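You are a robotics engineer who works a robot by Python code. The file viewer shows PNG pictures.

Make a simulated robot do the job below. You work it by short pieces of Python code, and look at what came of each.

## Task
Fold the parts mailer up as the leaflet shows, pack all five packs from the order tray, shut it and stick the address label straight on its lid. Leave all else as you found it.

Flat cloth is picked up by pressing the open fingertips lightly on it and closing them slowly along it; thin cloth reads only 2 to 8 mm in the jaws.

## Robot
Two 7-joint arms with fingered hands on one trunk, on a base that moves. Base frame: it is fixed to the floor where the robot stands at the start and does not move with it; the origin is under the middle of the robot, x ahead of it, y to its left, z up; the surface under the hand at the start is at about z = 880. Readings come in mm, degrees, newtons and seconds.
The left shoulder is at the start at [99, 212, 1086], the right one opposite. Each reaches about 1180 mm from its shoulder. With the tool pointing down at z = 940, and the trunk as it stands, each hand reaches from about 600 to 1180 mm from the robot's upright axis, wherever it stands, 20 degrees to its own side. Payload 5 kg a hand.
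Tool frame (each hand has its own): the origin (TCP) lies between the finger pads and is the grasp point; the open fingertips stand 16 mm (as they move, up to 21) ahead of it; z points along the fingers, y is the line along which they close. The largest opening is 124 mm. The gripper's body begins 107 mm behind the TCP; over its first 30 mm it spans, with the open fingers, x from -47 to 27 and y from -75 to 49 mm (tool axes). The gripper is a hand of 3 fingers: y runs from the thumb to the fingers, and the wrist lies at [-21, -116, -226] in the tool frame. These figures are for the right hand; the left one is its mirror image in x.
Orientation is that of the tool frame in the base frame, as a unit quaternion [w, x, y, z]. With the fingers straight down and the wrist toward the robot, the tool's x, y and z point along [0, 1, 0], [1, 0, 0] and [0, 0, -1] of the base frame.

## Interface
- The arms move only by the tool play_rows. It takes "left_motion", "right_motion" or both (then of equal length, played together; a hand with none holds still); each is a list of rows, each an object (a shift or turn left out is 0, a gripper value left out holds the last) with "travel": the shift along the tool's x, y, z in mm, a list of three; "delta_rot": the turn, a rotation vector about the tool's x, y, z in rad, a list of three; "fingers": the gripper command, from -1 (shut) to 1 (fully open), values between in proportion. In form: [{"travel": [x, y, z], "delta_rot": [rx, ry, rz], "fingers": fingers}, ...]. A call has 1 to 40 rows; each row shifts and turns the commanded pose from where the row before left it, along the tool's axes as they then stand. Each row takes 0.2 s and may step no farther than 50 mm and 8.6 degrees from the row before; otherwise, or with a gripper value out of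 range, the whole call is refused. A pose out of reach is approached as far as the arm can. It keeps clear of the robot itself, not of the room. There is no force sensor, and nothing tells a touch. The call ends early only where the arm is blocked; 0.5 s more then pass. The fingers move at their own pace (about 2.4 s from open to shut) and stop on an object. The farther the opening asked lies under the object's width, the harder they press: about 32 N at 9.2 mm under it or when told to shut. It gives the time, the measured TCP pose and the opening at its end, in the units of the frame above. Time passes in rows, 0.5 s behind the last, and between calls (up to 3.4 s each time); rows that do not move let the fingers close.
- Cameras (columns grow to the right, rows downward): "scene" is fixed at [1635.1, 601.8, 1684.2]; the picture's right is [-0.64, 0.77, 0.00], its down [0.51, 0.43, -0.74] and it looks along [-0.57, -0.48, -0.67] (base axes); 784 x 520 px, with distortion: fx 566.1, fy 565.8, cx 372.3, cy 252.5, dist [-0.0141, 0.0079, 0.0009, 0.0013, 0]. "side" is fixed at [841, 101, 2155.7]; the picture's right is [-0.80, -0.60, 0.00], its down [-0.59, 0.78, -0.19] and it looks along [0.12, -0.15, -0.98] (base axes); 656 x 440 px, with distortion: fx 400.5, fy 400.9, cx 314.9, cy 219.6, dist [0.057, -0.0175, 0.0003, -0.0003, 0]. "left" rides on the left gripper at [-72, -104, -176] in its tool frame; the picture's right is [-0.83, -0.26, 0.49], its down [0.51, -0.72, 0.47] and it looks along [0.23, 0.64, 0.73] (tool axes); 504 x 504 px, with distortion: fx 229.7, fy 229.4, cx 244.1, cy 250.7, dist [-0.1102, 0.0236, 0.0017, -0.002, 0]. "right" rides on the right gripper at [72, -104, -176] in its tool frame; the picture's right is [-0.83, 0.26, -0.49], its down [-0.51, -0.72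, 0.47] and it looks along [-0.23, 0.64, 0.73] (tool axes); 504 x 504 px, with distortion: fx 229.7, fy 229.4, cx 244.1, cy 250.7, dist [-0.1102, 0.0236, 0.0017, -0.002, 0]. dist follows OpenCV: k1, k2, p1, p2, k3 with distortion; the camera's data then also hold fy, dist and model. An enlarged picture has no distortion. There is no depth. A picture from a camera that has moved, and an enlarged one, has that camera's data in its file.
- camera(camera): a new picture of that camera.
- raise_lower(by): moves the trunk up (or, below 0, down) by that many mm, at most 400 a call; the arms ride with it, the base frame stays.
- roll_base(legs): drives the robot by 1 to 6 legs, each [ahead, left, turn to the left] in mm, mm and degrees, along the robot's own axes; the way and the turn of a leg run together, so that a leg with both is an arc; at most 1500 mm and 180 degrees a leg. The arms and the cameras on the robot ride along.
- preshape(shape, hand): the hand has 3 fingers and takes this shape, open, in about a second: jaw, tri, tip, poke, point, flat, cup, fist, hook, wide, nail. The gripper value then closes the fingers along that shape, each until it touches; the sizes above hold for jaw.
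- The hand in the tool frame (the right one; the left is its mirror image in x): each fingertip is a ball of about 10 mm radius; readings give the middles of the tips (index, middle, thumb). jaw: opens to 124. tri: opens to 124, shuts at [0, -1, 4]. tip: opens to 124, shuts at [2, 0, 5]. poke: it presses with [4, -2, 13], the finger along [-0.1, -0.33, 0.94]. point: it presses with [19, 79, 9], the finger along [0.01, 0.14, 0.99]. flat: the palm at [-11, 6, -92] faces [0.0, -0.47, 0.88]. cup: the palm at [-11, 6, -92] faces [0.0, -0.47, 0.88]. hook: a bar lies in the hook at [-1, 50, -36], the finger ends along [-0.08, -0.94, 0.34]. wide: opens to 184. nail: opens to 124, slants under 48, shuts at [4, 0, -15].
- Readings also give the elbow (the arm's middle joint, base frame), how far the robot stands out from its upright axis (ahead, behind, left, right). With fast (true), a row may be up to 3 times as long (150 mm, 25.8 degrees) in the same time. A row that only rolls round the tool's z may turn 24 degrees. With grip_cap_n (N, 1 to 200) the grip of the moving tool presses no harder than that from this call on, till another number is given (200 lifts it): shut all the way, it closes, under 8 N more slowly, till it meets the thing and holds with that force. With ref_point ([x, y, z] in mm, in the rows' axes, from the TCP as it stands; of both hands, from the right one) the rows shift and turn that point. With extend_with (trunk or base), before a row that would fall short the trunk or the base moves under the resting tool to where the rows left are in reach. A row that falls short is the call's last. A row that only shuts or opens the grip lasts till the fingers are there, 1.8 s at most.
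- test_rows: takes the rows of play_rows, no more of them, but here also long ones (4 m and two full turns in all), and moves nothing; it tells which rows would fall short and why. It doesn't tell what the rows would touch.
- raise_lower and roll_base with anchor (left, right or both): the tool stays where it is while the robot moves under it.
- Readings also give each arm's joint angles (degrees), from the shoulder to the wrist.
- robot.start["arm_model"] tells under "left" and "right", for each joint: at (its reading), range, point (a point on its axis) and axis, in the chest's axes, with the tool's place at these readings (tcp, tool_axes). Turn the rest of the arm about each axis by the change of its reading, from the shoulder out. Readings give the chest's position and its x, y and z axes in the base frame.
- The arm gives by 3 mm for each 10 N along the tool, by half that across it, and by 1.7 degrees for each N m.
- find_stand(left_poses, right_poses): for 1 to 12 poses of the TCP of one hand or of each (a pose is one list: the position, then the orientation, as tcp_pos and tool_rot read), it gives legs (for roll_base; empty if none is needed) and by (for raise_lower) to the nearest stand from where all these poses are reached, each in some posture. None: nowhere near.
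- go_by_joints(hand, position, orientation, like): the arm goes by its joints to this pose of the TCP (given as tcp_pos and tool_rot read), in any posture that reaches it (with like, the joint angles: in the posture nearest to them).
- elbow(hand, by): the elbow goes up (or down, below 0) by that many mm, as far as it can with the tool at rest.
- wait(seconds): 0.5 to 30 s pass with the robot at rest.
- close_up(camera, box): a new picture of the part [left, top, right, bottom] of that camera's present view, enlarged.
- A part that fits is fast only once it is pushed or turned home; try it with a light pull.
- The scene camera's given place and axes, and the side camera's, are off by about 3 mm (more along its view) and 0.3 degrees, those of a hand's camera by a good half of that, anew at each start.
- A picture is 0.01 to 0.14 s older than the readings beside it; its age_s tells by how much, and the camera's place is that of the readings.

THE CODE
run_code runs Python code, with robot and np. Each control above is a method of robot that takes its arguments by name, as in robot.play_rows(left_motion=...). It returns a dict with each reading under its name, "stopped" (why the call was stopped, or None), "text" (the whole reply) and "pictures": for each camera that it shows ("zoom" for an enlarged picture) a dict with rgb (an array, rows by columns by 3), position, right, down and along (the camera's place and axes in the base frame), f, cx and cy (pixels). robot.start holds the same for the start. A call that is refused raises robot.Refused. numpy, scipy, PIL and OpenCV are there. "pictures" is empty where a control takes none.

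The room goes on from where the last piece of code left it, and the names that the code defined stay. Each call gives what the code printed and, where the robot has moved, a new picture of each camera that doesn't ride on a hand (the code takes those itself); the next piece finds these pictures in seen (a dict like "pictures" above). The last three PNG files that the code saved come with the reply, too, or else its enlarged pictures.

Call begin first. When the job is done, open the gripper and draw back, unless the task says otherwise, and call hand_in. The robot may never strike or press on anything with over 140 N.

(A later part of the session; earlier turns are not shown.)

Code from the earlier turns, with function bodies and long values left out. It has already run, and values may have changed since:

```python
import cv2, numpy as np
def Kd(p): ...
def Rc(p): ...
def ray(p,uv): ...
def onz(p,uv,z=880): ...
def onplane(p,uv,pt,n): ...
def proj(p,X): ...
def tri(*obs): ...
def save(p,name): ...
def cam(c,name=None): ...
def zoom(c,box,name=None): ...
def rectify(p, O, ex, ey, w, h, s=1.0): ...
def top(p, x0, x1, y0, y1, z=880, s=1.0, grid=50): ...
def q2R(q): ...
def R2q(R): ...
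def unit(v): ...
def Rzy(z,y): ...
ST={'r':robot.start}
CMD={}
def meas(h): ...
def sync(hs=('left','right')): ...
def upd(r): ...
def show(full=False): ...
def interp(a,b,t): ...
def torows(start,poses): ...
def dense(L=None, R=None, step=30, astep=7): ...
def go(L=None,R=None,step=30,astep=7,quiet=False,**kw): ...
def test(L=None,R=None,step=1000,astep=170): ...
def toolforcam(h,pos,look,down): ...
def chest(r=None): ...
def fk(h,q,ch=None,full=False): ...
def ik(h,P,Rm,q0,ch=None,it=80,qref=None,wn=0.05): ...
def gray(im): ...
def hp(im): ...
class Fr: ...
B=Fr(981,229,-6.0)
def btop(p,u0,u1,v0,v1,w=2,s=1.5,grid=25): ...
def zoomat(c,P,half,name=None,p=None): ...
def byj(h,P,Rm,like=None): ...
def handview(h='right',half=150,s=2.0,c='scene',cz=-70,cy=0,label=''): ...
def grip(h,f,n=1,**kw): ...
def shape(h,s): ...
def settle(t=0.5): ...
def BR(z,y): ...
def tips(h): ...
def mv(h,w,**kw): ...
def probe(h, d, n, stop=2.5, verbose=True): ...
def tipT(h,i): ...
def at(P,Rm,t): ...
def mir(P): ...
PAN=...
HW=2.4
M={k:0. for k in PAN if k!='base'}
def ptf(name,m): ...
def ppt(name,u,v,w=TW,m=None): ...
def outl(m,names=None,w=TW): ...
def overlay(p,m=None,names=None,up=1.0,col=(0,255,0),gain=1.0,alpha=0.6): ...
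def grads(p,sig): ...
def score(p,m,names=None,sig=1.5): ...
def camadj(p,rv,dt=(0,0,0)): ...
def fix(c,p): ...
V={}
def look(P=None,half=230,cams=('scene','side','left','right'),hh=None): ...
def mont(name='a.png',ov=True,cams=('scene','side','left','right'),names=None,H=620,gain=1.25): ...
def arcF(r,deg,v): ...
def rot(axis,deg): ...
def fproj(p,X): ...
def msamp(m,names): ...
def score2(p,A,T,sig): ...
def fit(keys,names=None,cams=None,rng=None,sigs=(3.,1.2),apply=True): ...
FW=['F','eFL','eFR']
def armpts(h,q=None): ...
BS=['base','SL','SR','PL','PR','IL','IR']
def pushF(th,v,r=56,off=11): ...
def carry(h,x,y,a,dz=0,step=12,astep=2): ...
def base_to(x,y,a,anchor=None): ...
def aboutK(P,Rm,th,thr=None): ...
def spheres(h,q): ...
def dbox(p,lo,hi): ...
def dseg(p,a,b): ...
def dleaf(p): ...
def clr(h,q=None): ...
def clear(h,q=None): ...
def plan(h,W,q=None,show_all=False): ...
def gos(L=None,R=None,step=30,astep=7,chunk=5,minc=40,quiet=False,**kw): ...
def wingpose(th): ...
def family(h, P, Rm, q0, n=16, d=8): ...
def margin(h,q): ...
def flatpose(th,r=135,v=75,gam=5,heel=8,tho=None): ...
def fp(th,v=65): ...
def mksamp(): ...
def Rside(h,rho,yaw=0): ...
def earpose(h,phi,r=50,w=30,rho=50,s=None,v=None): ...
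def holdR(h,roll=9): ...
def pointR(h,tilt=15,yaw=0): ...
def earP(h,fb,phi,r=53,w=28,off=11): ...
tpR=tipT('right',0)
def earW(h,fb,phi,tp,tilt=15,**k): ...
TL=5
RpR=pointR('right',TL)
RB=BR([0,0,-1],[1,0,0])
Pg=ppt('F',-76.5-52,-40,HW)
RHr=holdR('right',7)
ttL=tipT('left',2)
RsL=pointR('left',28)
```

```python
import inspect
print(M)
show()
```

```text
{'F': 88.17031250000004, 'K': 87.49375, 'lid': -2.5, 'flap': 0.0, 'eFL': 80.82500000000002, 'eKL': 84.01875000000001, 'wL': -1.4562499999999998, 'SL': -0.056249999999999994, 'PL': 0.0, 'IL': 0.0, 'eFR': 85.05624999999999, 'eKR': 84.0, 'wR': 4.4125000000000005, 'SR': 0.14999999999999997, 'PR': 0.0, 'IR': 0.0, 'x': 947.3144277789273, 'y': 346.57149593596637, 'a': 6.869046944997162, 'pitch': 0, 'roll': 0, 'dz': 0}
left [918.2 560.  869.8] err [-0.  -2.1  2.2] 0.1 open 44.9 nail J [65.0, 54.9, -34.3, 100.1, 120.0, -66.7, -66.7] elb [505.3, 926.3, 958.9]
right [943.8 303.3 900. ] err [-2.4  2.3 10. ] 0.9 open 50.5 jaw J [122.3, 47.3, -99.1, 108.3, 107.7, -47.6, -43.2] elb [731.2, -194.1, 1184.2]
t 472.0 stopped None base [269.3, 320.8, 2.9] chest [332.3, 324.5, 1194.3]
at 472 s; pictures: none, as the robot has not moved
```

```python
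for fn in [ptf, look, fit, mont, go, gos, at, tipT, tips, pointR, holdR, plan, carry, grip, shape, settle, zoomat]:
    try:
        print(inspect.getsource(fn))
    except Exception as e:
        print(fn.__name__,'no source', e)
V=look(B.w(0,60,30),300)
mont('a.png')
```

```text
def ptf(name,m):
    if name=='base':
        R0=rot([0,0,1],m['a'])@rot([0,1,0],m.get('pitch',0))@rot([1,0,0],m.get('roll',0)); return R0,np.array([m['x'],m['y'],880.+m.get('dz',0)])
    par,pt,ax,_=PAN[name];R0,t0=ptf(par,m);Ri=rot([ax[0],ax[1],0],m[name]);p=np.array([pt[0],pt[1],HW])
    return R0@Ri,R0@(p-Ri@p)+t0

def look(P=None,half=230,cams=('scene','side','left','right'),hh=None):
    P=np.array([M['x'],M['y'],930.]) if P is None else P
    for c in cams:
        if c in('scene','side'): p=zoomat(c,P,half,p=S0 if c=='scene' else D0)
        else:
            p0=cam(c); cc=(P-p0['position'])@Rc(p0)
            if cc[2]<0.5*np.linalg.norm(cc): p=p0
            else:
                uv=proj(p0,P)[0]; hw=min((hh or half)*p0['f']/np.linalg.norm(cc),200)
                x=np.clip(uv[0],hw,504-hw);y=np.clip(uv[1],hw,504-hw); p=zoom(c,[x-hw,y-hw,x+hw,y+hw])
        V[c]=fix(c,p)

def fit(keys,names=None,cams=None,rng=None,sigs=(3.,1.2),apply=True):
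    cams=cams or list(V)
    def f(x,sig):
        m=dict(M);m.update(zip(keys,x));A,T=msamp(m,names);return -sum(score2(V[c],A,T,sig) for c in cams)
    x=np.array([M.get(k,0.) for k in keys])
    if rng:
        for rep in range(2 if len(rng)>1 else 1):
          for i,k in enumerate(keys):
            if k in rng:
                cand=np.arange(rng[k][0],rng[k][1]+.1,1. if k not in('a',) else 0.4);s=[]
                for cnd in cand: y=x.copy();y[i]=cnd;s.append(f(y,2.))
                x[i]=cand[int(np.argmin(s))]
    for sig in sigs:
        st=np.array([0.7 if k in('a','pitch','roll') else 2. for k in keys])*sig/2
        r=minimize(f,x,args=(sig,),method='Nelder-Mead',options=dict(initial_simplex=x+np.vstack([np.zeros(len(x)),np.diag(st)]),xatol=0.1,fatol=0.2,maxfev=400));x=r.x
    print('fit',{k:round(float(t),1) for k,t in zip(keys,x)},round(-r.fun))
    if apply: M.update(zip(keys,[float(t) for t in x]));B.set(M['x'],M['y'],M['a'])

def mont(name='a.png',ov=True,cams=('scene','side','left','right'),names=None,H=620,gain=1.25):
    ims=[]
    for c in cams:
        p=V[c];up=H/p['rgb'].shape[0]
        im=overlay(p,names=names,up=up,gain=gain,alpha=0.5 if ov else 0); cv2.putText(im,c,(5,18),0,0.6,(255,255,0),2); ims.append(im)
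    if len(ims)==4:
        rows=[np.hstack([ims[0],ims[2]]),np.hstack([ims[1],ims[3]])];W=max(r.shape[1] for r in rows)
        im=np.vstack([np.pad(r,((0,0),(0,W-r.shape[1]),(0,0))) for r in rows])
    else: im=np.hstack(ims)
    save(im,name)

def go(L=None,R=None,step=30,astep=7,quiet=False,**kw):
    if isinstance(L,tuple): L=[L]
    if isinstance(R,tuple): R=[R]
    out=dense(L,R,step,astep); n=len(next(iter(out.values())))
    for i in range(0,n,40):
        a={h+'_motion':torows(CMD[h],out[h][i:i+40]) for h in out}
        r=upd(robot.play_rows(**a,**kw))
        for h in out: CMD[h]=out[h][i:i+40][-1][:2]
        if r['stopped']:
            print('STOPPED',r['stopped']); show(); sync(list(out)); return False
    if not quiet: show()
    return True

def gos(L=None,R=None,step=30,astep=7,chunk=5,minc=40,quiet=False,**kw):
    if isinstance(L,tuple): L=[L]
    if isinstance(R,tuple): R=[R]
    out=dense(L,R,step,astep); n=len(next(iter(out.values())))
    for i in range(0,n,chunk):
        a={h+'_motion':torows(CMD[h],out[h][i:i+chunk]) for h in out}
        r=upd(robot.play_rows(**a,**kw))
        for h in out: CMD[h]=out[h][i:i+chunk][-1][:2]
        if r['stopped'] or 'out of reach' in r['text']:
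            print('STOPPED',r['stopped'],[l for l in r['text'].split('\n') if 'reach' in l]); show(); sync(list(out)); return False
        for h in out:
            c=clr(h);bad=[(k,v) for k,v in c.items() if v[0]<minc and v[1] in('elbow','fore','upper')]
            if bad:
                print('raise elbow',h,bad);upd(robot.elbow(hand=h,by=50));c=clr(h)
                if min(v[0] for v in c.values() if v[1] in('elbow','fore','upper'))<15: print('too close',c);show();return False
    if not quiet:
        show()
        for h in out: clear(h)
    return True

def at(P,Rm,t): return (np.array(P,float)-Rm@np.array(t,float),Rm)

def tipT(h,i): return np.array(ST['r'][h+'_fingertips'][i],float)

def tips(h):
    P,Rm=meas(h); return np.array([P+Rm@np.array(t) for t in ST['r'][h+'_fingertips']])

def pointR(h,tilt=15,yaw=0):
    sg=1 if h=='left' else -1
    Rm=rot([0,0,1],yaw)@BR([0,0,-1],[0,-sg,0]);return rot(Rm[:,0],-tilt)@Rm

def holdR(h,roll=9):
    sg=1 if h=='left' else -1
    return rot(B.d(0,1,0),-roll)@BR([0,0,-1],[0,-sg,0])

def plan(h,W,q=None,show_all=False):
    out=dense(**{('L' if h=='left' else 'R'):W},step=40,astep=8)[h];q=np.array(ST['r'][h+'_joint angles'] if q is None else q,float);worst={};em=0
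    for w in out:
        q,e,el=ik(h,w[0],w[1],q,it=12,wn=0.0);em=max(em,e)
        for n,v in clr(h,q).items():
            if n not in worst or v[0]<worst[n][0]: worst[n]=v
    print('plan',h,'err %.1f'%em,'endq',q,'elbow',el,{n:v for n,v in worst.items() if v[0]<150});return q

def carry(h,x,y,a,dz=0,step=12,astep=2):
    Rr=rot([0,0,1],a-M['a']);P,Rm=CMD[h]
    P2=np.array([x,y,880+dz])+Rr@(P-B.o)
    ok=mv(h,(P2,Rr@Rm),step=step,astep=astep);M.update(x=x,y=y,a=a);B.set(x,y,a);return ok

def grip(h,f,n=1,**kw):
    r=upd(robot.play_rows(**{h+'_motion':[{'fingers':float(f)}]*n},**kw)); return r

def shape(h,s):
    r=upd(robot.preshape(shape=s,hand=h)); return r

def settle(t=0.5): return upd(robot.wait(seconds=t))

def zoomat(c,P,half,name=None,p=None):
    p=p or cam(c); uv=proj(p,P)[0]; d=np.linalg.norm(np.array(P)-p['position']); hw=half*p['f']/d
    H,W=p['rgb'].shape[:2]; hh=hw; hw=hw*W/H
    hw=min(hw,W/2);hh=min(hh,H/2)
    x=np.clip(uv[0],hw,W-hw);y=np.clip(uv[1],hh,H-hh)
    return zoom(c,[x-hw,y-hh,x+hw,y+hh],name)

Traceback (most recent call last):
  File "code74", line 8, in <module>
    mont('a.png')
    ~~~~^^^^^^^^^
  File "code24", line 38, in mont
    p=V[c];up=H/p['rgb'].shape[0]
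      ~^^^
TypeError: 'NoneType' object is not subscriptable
at 472 s; pictures: 749_zoom.png, 751_zoom.png, 753_zoom.png
```

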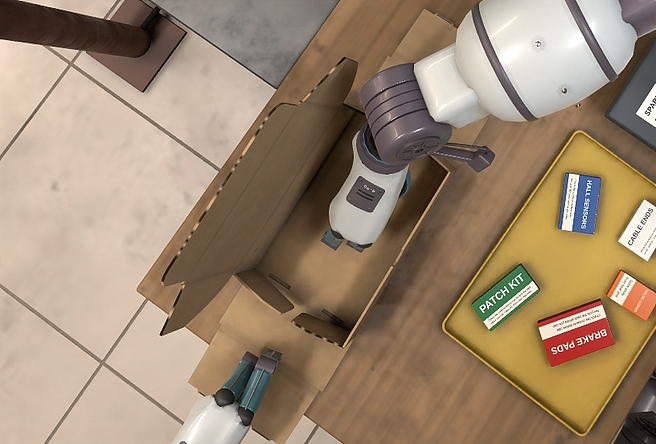

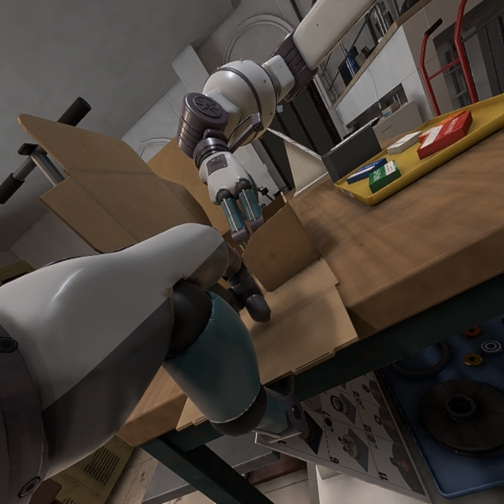

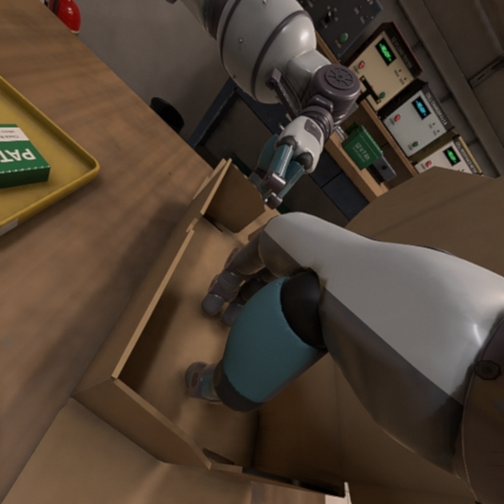

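```python
V={}
look(B.w(0,60,30),300)
mont('a.png')
print(PAN)
print(BS, FW)
print(B.b(tips('left')), ttL)
print(B.b(tips('right')))
```

```text
{'base': (None, None, None, [(76.5, 120.5), (-76.5, 120.5), (-76.5, -120.5), (76.5, -120.5)]), 'F': ('base', (-76.5, 0), (0, 1), [(-76.5, 118), (-149, 118), (np.float64(-149.0), np.float64(10.5)), (np.float64(-143.75), np.float64(9.093266739736606)), (np.float64(-139.9067332602634), np.float64(5.250000000000001)), (np.float64(-138.5), np.float64(6.429395695523604e-16)), (np.float64(-139.9067332602634), np.float64(-5.249999999999997)), (np.float64(-143.75), np.float64(-9.093266739736604)), (np.float64(-149.0), np.float64(-10.5)), (-149, -118), (-76.5, -118)]), 'K': ('base', (76.5, 0), (0, -1), [(76.5, 118), (150.5, 118), (150.5, -118), (76.5, -118)]), 'lid': ('K', (150.5, 0), (0, -1), [(150.5, 110), (300, 110), (300, -110), (150.5, -110)]), 'flap': ('lid', (300, 0), (0, -1), [(300, 105), (345, 105), (359, 98), (366, 83), (366, -83), (359, -98), (345, -105), (300, -105)]), 'eFL': ('F', (0, 118), (1, 0), [(-79, 118), (-79, 185), (-83, 189), (-131, 189), (-144, 165), (-147, 118)]), 'eKL': ('K', (0, 118), (1, 0), [(79, 118), (79, 185), (83, 189), (131, 189), (145, 165), (149, 118)]), 'wL': ('lid', (0, 110), (1, 0), [(152, 110), (154, 125), (165, 142), (187, 158), (216, 173), (271, 173), (293, 110)]), 'SL': ('base', (0, 120.5), (1, 0), [(78, 120.5), (78, 193), (-78, 193), (-78, 120.5)]), 'PL': ('SL', (0, 193), (1, 0), [(74, 193), (74, 200.5), (-74, 200.5), (-74, 193)]), 'IL': ('PL', (0, 200.5), (1, 0), [(74, 200.5), (71, 270.5), (55, 270.5), (54, 273.5), (27, 273.5), (26, 270.5), (-26, 270.5), (-27, 273.5), (-54, 273.5), (-55, 270.5), (-71, 270.5), (-74, 200.5)]), 'eFR': ('F', (0, -118), (-1, 0), [(-79, -118), (-79, -185), (-83, -189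), (-131, -189), (-144, -165), (-147, -118)]), 'eKR': ('K', (0, -118), (-1, 0), [(79, -118), (79, -185), (83, -189), (131, -189), (145, -165), (149, -118)]), 'wR': ('lid', (0, -110), (-1, 0), [(152, -110), (154, -125), (165, -142), (187, -158), (216, -173), (271, -173), (293, -110)]), 'SR': ('base', (0, -120.5), (-1, 0), [(78, -120.5), (78, -193), (-78, -193), (-78, -120.5)]), 'PR': ('SR', (0, -193), (-1, 0), [(74, -193), (74, -200.5), (-74, -200.5), (-74, -193)]), 'IR': ('PR', (0, -200.5), (-1, 0), [(74, -200.5), (71, -270.5), (55, -270.5), (54, -273.5), (27, -273.5), (26, -270.5), (-26, -270.5), (-27, -273.5), (-54, -273.5), (-55, -270.5), (-71, -270.5), (-74, -200.5)])}
['base', 'SL', 'SR', 'PL', 'PR', 'IL', 'IR'] ['F', 'eFL', 'eFR']
[[ -6.2 194.   18. ]
 [  9.9 245.5  37.8]
 [ -5.9 252.8 -10.9]] [ -2.8 -33.3 -17. ]
[[-15.8  -6.6  15.2]
 [  8.3  -7.3  17. ]
 [ -8.8 -73.   16.6]]
at 472 s; pictures: a.png
```

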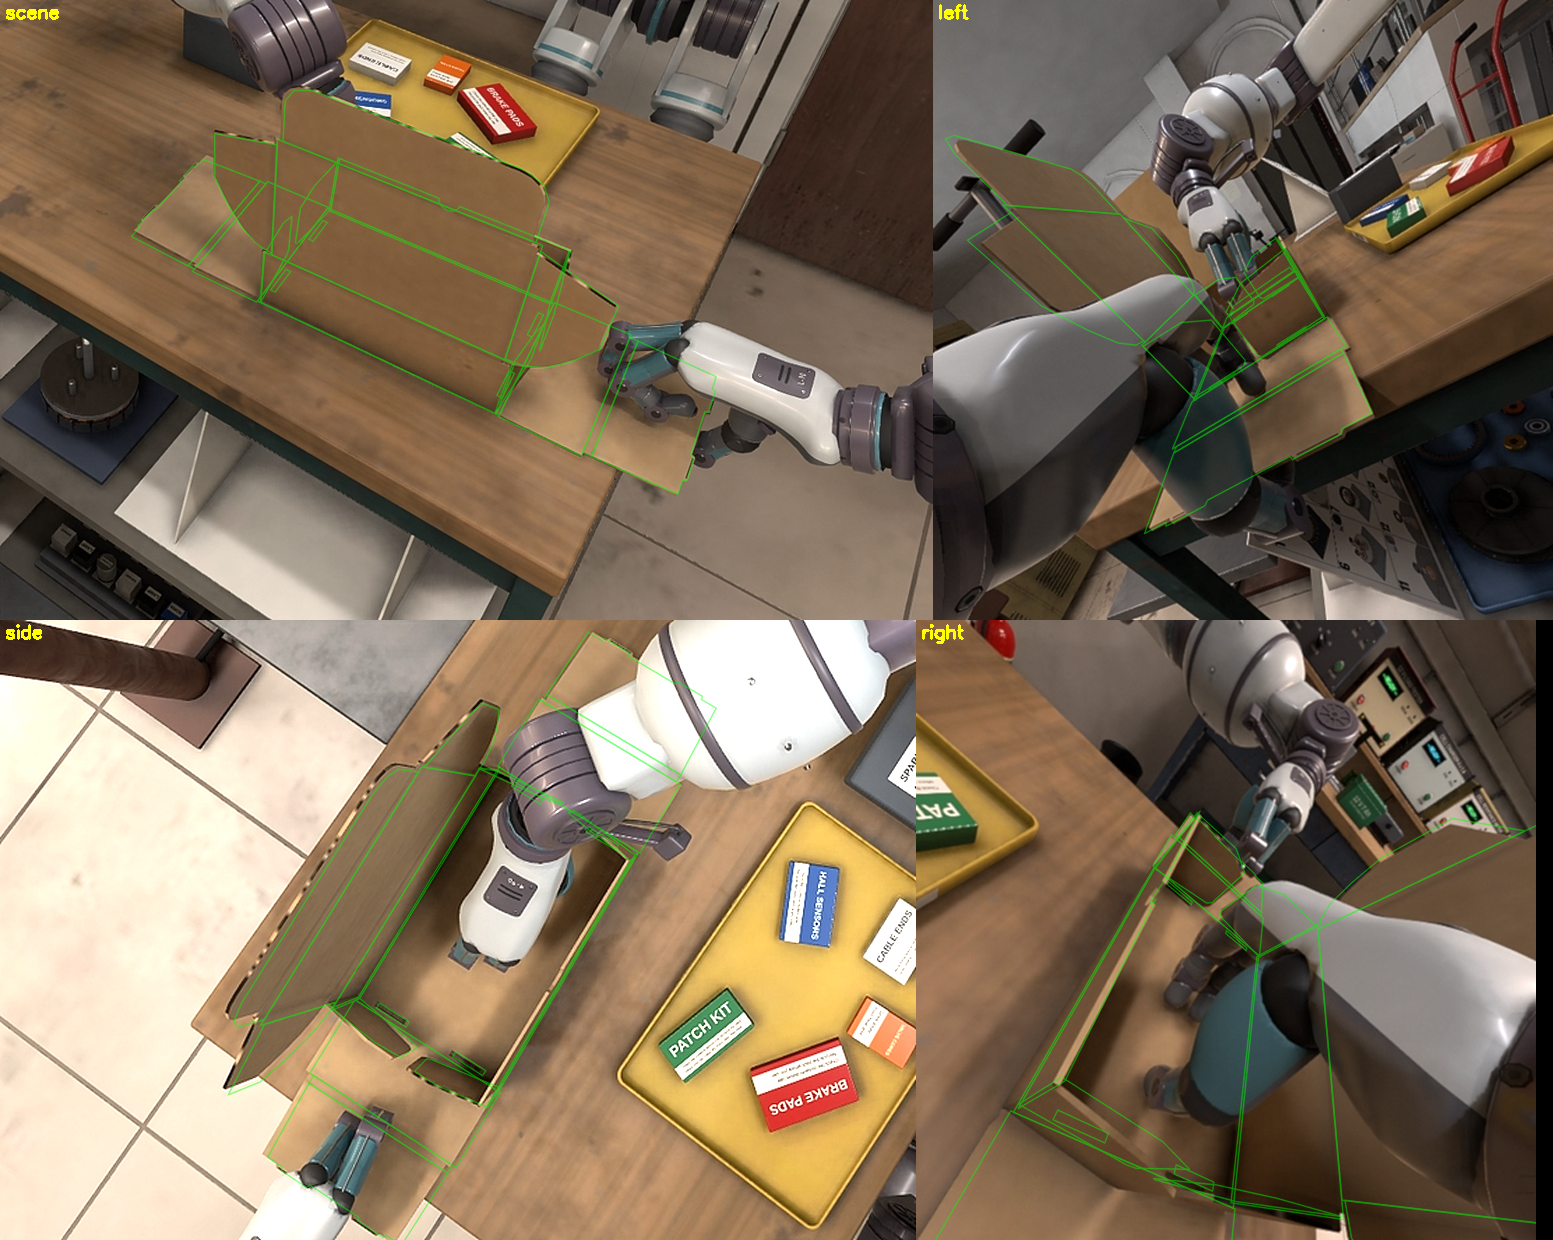

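```python
def arcW(sg,phis,r,Rm,tt,u=-8):
    return [at(B.w(u,sg*(120.5+r*np.cos(np.radians(p))),2.4+r*np.sin(np.radians(p))),Rm,tt) for p in phis]
ttL=tipT('left',2)
W=arcW(1,np.arange(-3,41,4),133,RsL,ttL)
plan('left',arcW(1,np.arange(-3,101,8),133,RsL,ttL))
go(L=W,step=12)
print(B.b(tips('left')))
look(B.w(0,100,50),220)
fit(['x','y','a'],names=['base','F','K','lid','flap','SR','IR','PR'])
fit(['SL','PL','IL'],names=['SL','PL','IL'],rng={'SL':(10,50),'PL':(0,30),'IL':(0,30)})
mont('a.png')
```

```text
plan left err 0.0 endq [ 82.2  46.1 -40.4 107.8 111.  -63.8 -41.8] elbow [608.9 880.4 987.1] {'table': (93, 'wrist')}
left [918.1 533.4 964.2] err [-1.  -0.5  1.1] 0.1 open 44.0 nail J [72.4, 54.7, -33.9, 105.0, 119.3, -67.6, -55.6] elb [537.3, 927.0, 986.6]
right [943.8 303.3 900. ] err [-2.4  2.3 10. ] 0.9 open 50.5 jaw J [122.4, 47.3, -99.1, 108.3, 107.7, -47.7, -43.2] elb [731.2, -194.1, 1184.2]
t 474.6 stopped None base [269.3, 320.8, 2.9] chest [332.3, 324.6, 1194.1]
[[ -9.5 167.6 112.4]
 [  6.6 219.1 132.2]
 [ -9.1 225.6  82.5]]
fit {'x': 943.7, 'y': 346.0, 'a': 5.7} 1525
fit {'SL': 36.1, 'PL': 5.4, 'IL': 9.4} 616
at 475 s; pictures: scene, side, a.png
```

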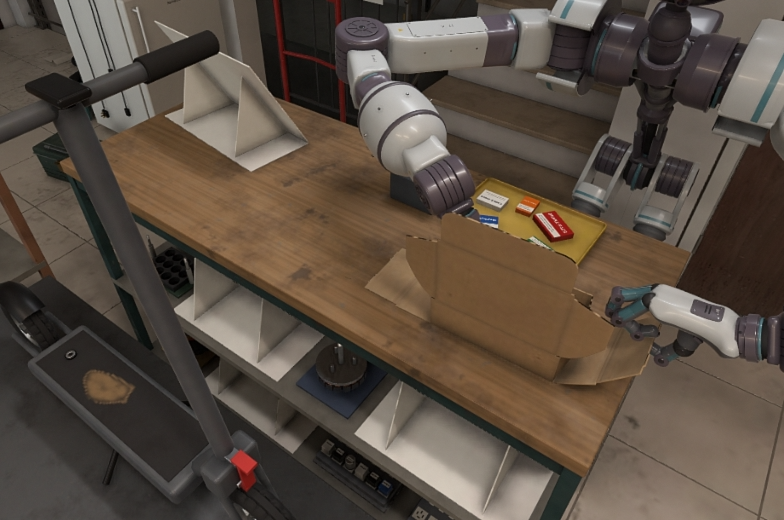

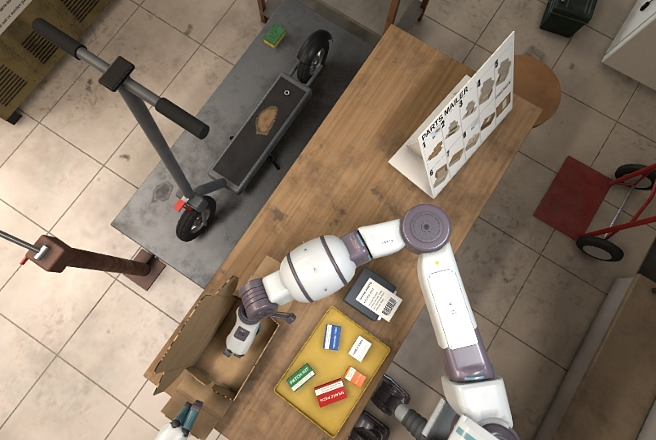

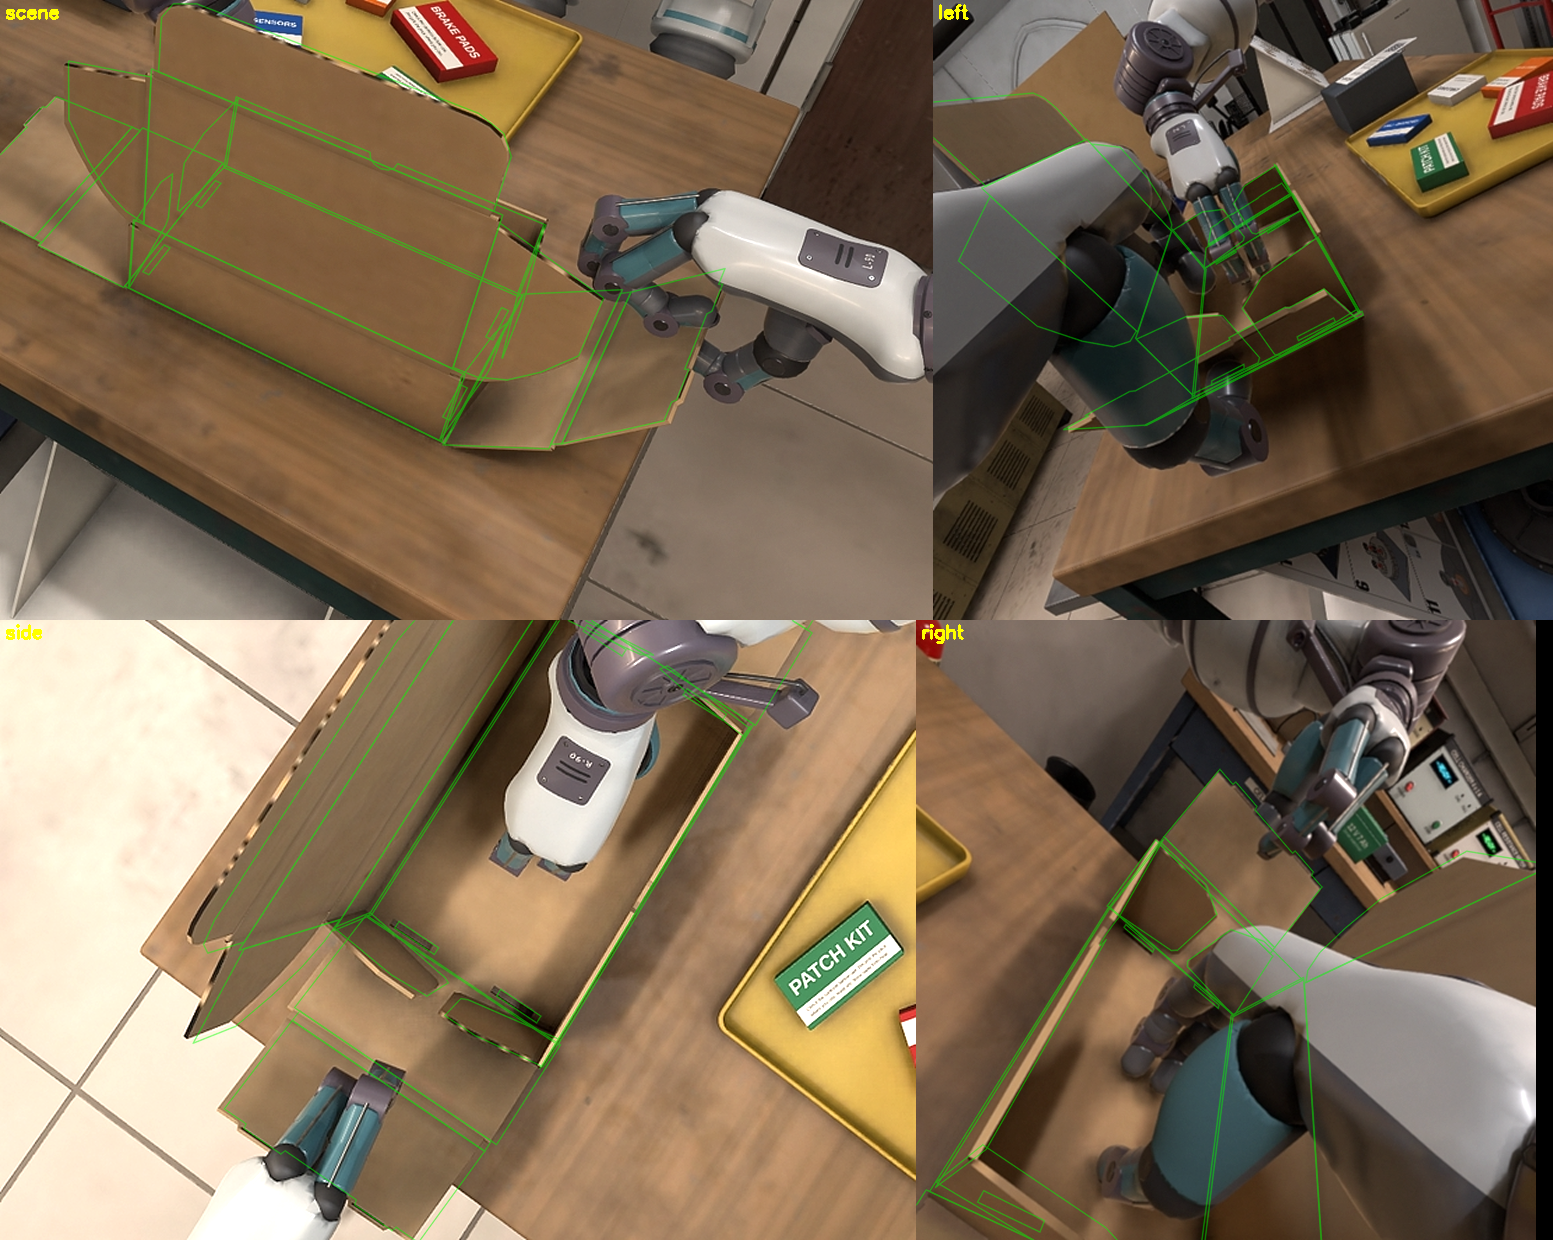

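```python
W=arcW(1,np.arange(41,70,4),132,RsL,ttL)
go(L=W,step=12)
print(B.b(tips('left')))
look(B.w(0,100,70),200)
fit(['x','y','a'],names=['base','F','K','lid','flap','SR','IR','PR'])
fit(['SL','PL','IL'],names=['SL','PL','IL'],rng={'SL':(40,80),'PL':(0,30),'IL':(0,30)})
mont('a.png')
```

```text
left [ 926.3  473.6 1007.4] err [ 0.3 -1.8  1.1] 0.1 open 44.3 nail J [79.2, 50.5, -37.2, 107.3, 115.2, -65.9, -46.7] elb [579.2, 905.0, 988.8]
right [943.8 303.2 900. ] err [-2.4  2.2 10. ] 0.9 open 50.5 jaw J [122.5, 47.4, -99.1, 108.4, 107.7, -47.7, -43.1] elb [729.3, -196.6, 1184.0]
t 476.6 stopped None base [269.3, 320.7, 2.9] chest [332.1, 325.5, 1192.9]
[[ -7.  107.2 155.5]
 [  8.  158.9 175.5]
 [ -7.8 165.2 125.8]]
fit {'x': 942.1, 'y': 361.0, 'a': 6.3} 1183
fit {'SL': 82.0, 'PL': -28.5, 'IL': 49.7} 433
at 477 s; pictures: scene, side, a.png
```

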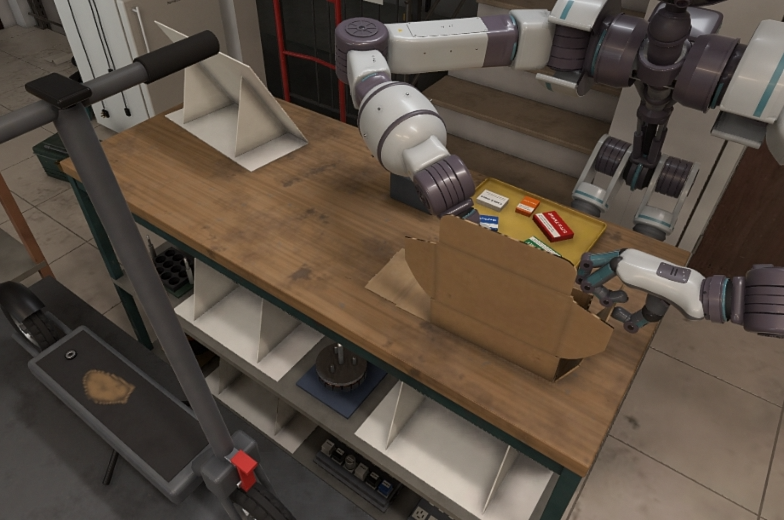

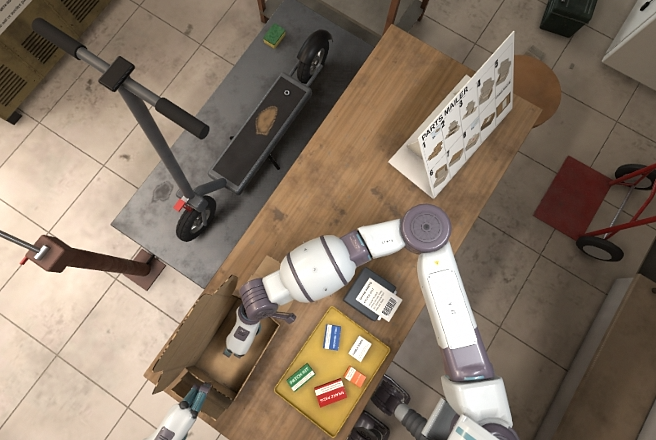

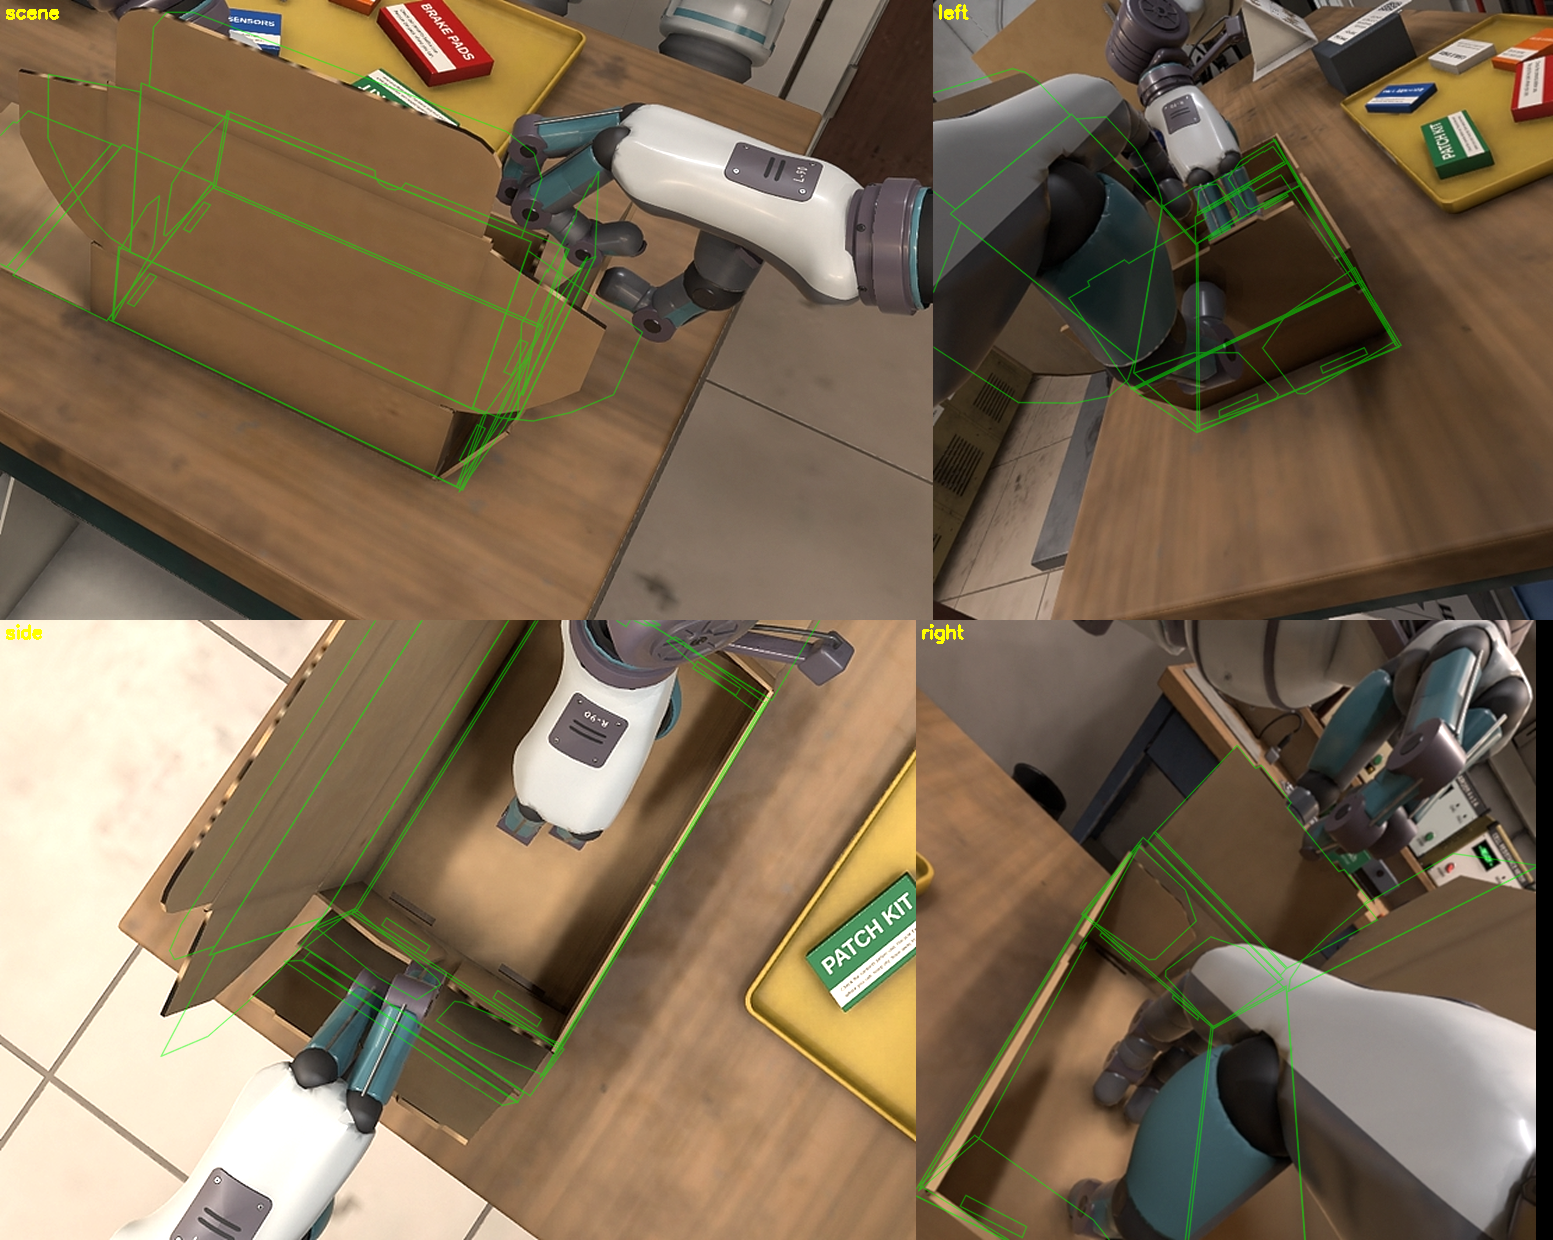

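```python
M.update(x=945,y=346,a=6.2,SL=65,PL=8,IL=8);B.set(945,346,6.2)
fit(['x','y','a'],names=['base','F','SR','IR','PR'],sigs=(1.5,1.0))
fit(['K','lid','wL','flap'],names=['K','lid','flap','wL','wR'],rng={'K':(80,100),'lid':(-10,10),'wL':(-15,15)})
fit(['SL','PL','IL'],names=['SL','PL','IL'],rng={'SL':(50,75),'IL':(0,20)},sigs=(1.5,1.))
mont('a.png')
mont('b.png',ov=False)
```

```text
fit {'x': 943.4, 'y': 347.0, 'a': 6.3} 814
fit {'K': 84.7, 'lid': -2.7, 'wL': -1.3, 'flap': 1.8} 779
fit {'SL': 69.1, 'PL': 7.6, 'IL': 6.0} 473
at 477 s; pictures: a.png, b.png
```

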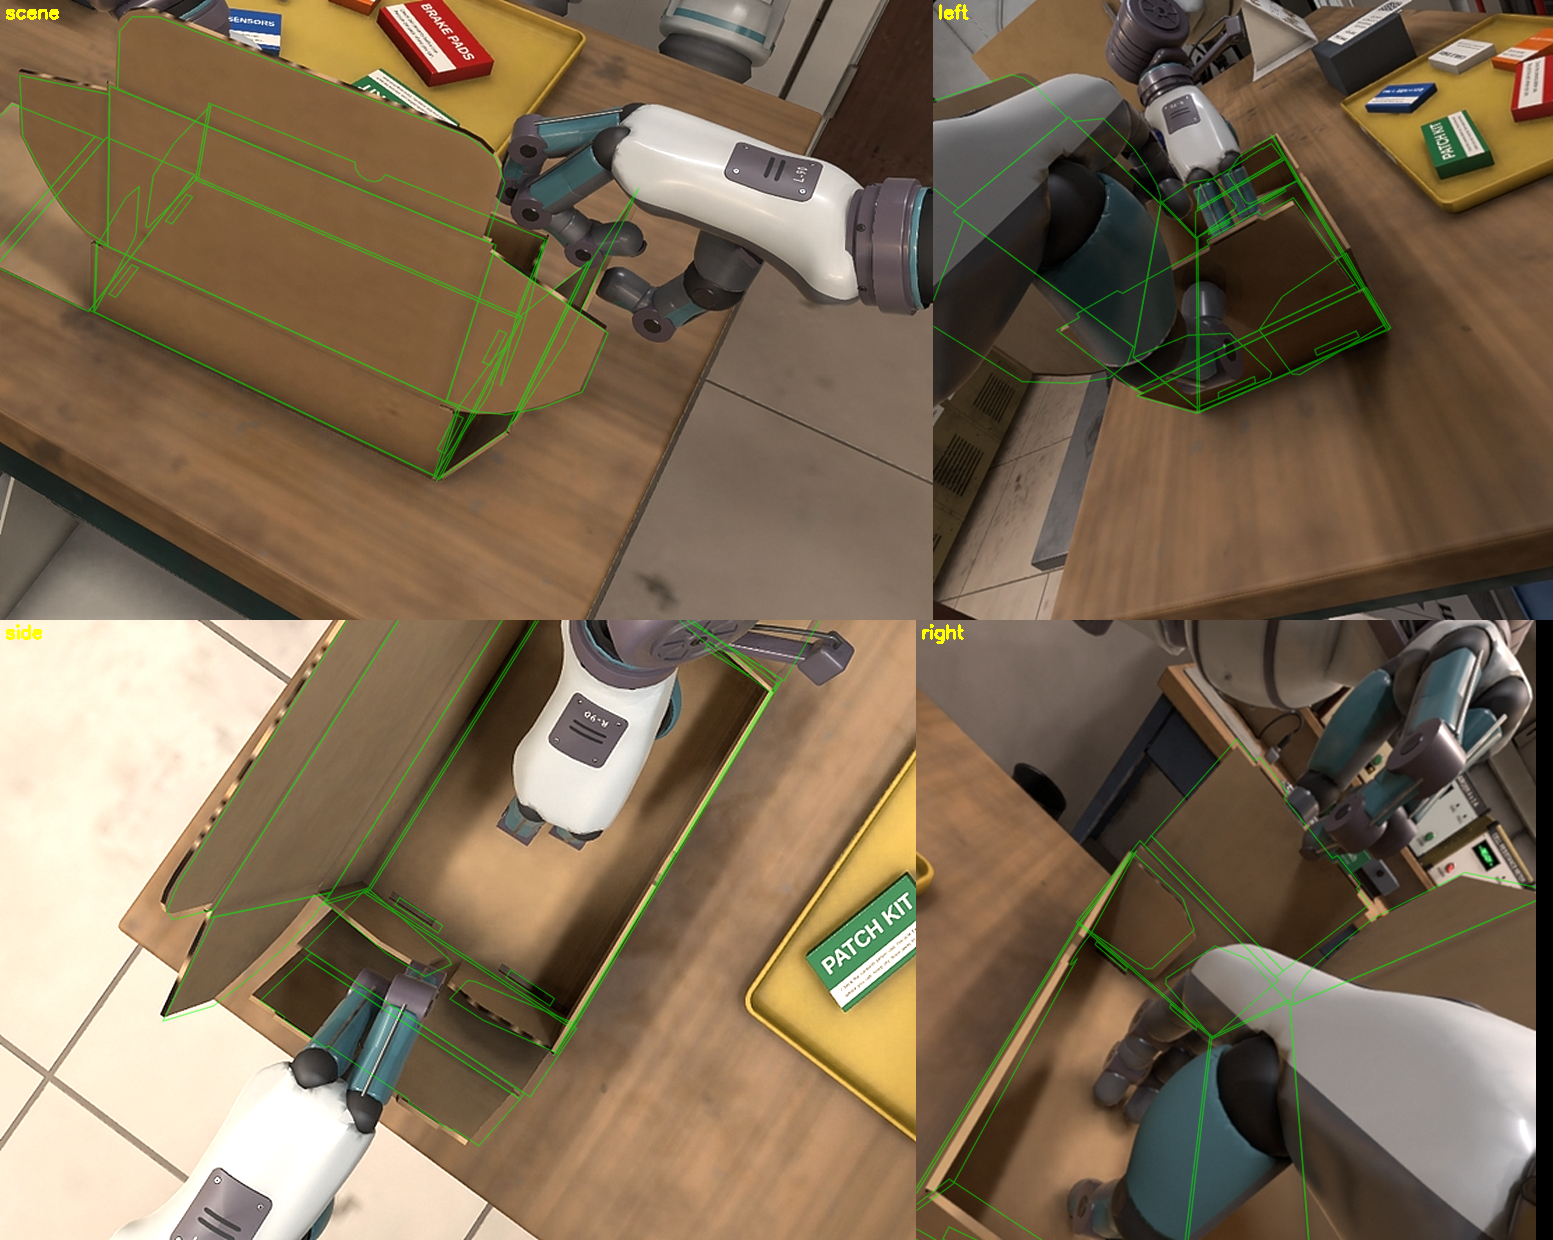

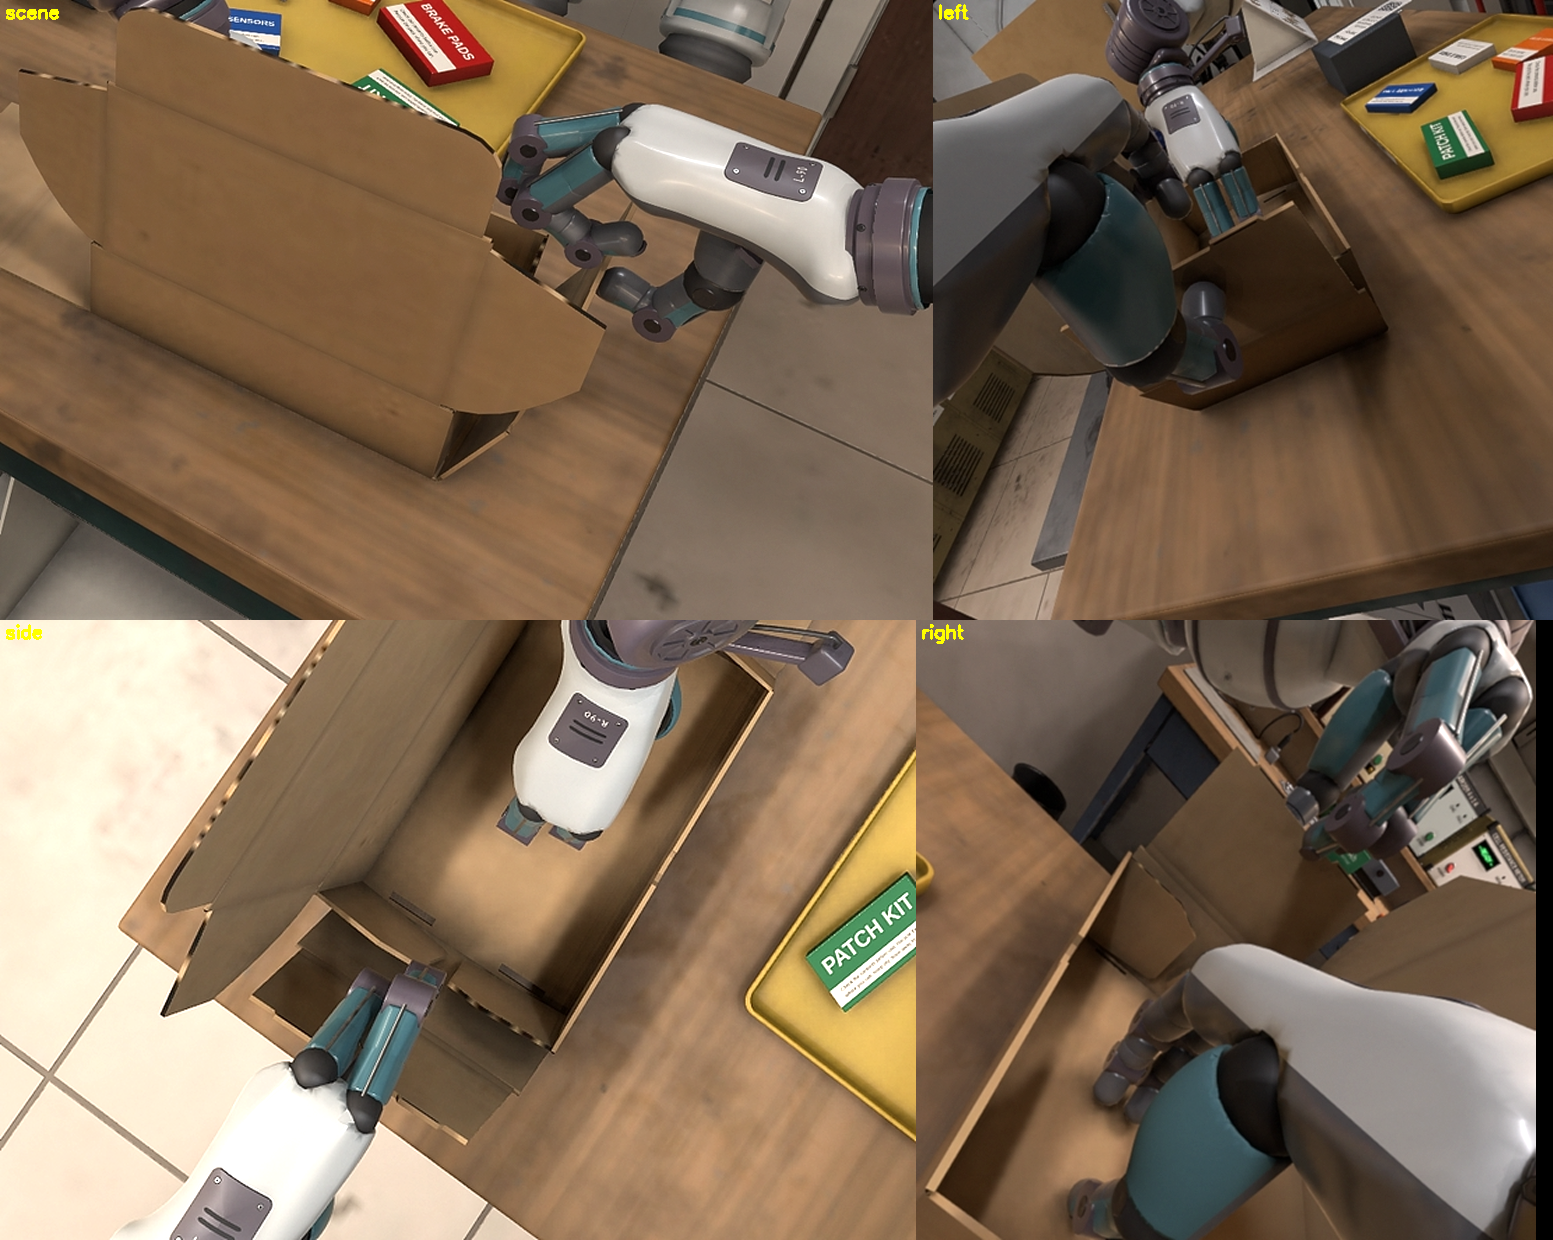

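```python
W=arcW(1,np.arange(73,100,4),132,RsL,ttL,u=-6)
go(L=W,step=12)
print(B.b(tips('left')))
look(B.w(0,90,70),180)
fit(['x','y','a'],names=['base','F','SR','IR','PR'],sigs=(1.5,1.0))
M.update(SL=90,PL=15,IL=15,eFL=90,eKL=90)
fit(['K','lid','wL','flap'],names=['K','lid','flap','wL','wR'],sigs=(2,1.))
fit(['SL','PL','IL'],names=['SL','PL','IL'],rng={'IL':(0,30)},sigs=(1.5,1.))
mont('a.png')
```

```text
left [ 931.5  415.5 1015.3] err [-1.4  2.2  1.3] 0.1 open 44.6 nail J [82.5, 45.6, -40.8, 108.2, 110.1, -63.4, -40.9] elb [612.6, 878.9, 982.2]
right [943.8 303.3 900. ] err [-2.4  2.3 10. ] 0.9 open 50.5 jaw J [122.5, 47.4, -99.1, 108.4, 107.7, -47.7, -43.1] elb [729.3, -196.6, 1184.0]
t 478.4 stopped None base [269.3, 320.8, 3.0] chest [332.0, 325.6, 1192.8]
[[ -6.9  48.  163.4]
 [  8.7  99.5 183.4]
 [ -7.1 106.  133.7]]
fit {'x': 944.8, 'y': 345.0, 'a': 5.6} 797
fit {'K': 85.7, 'lid': -3.4, 'wL': -0.6, 'flap': 3.7} 615
fit {'SL': 90.5, 'PL': 15.2, 'IL': 12.7} 449
at 478 s; pictures: scene, side, a.png
```

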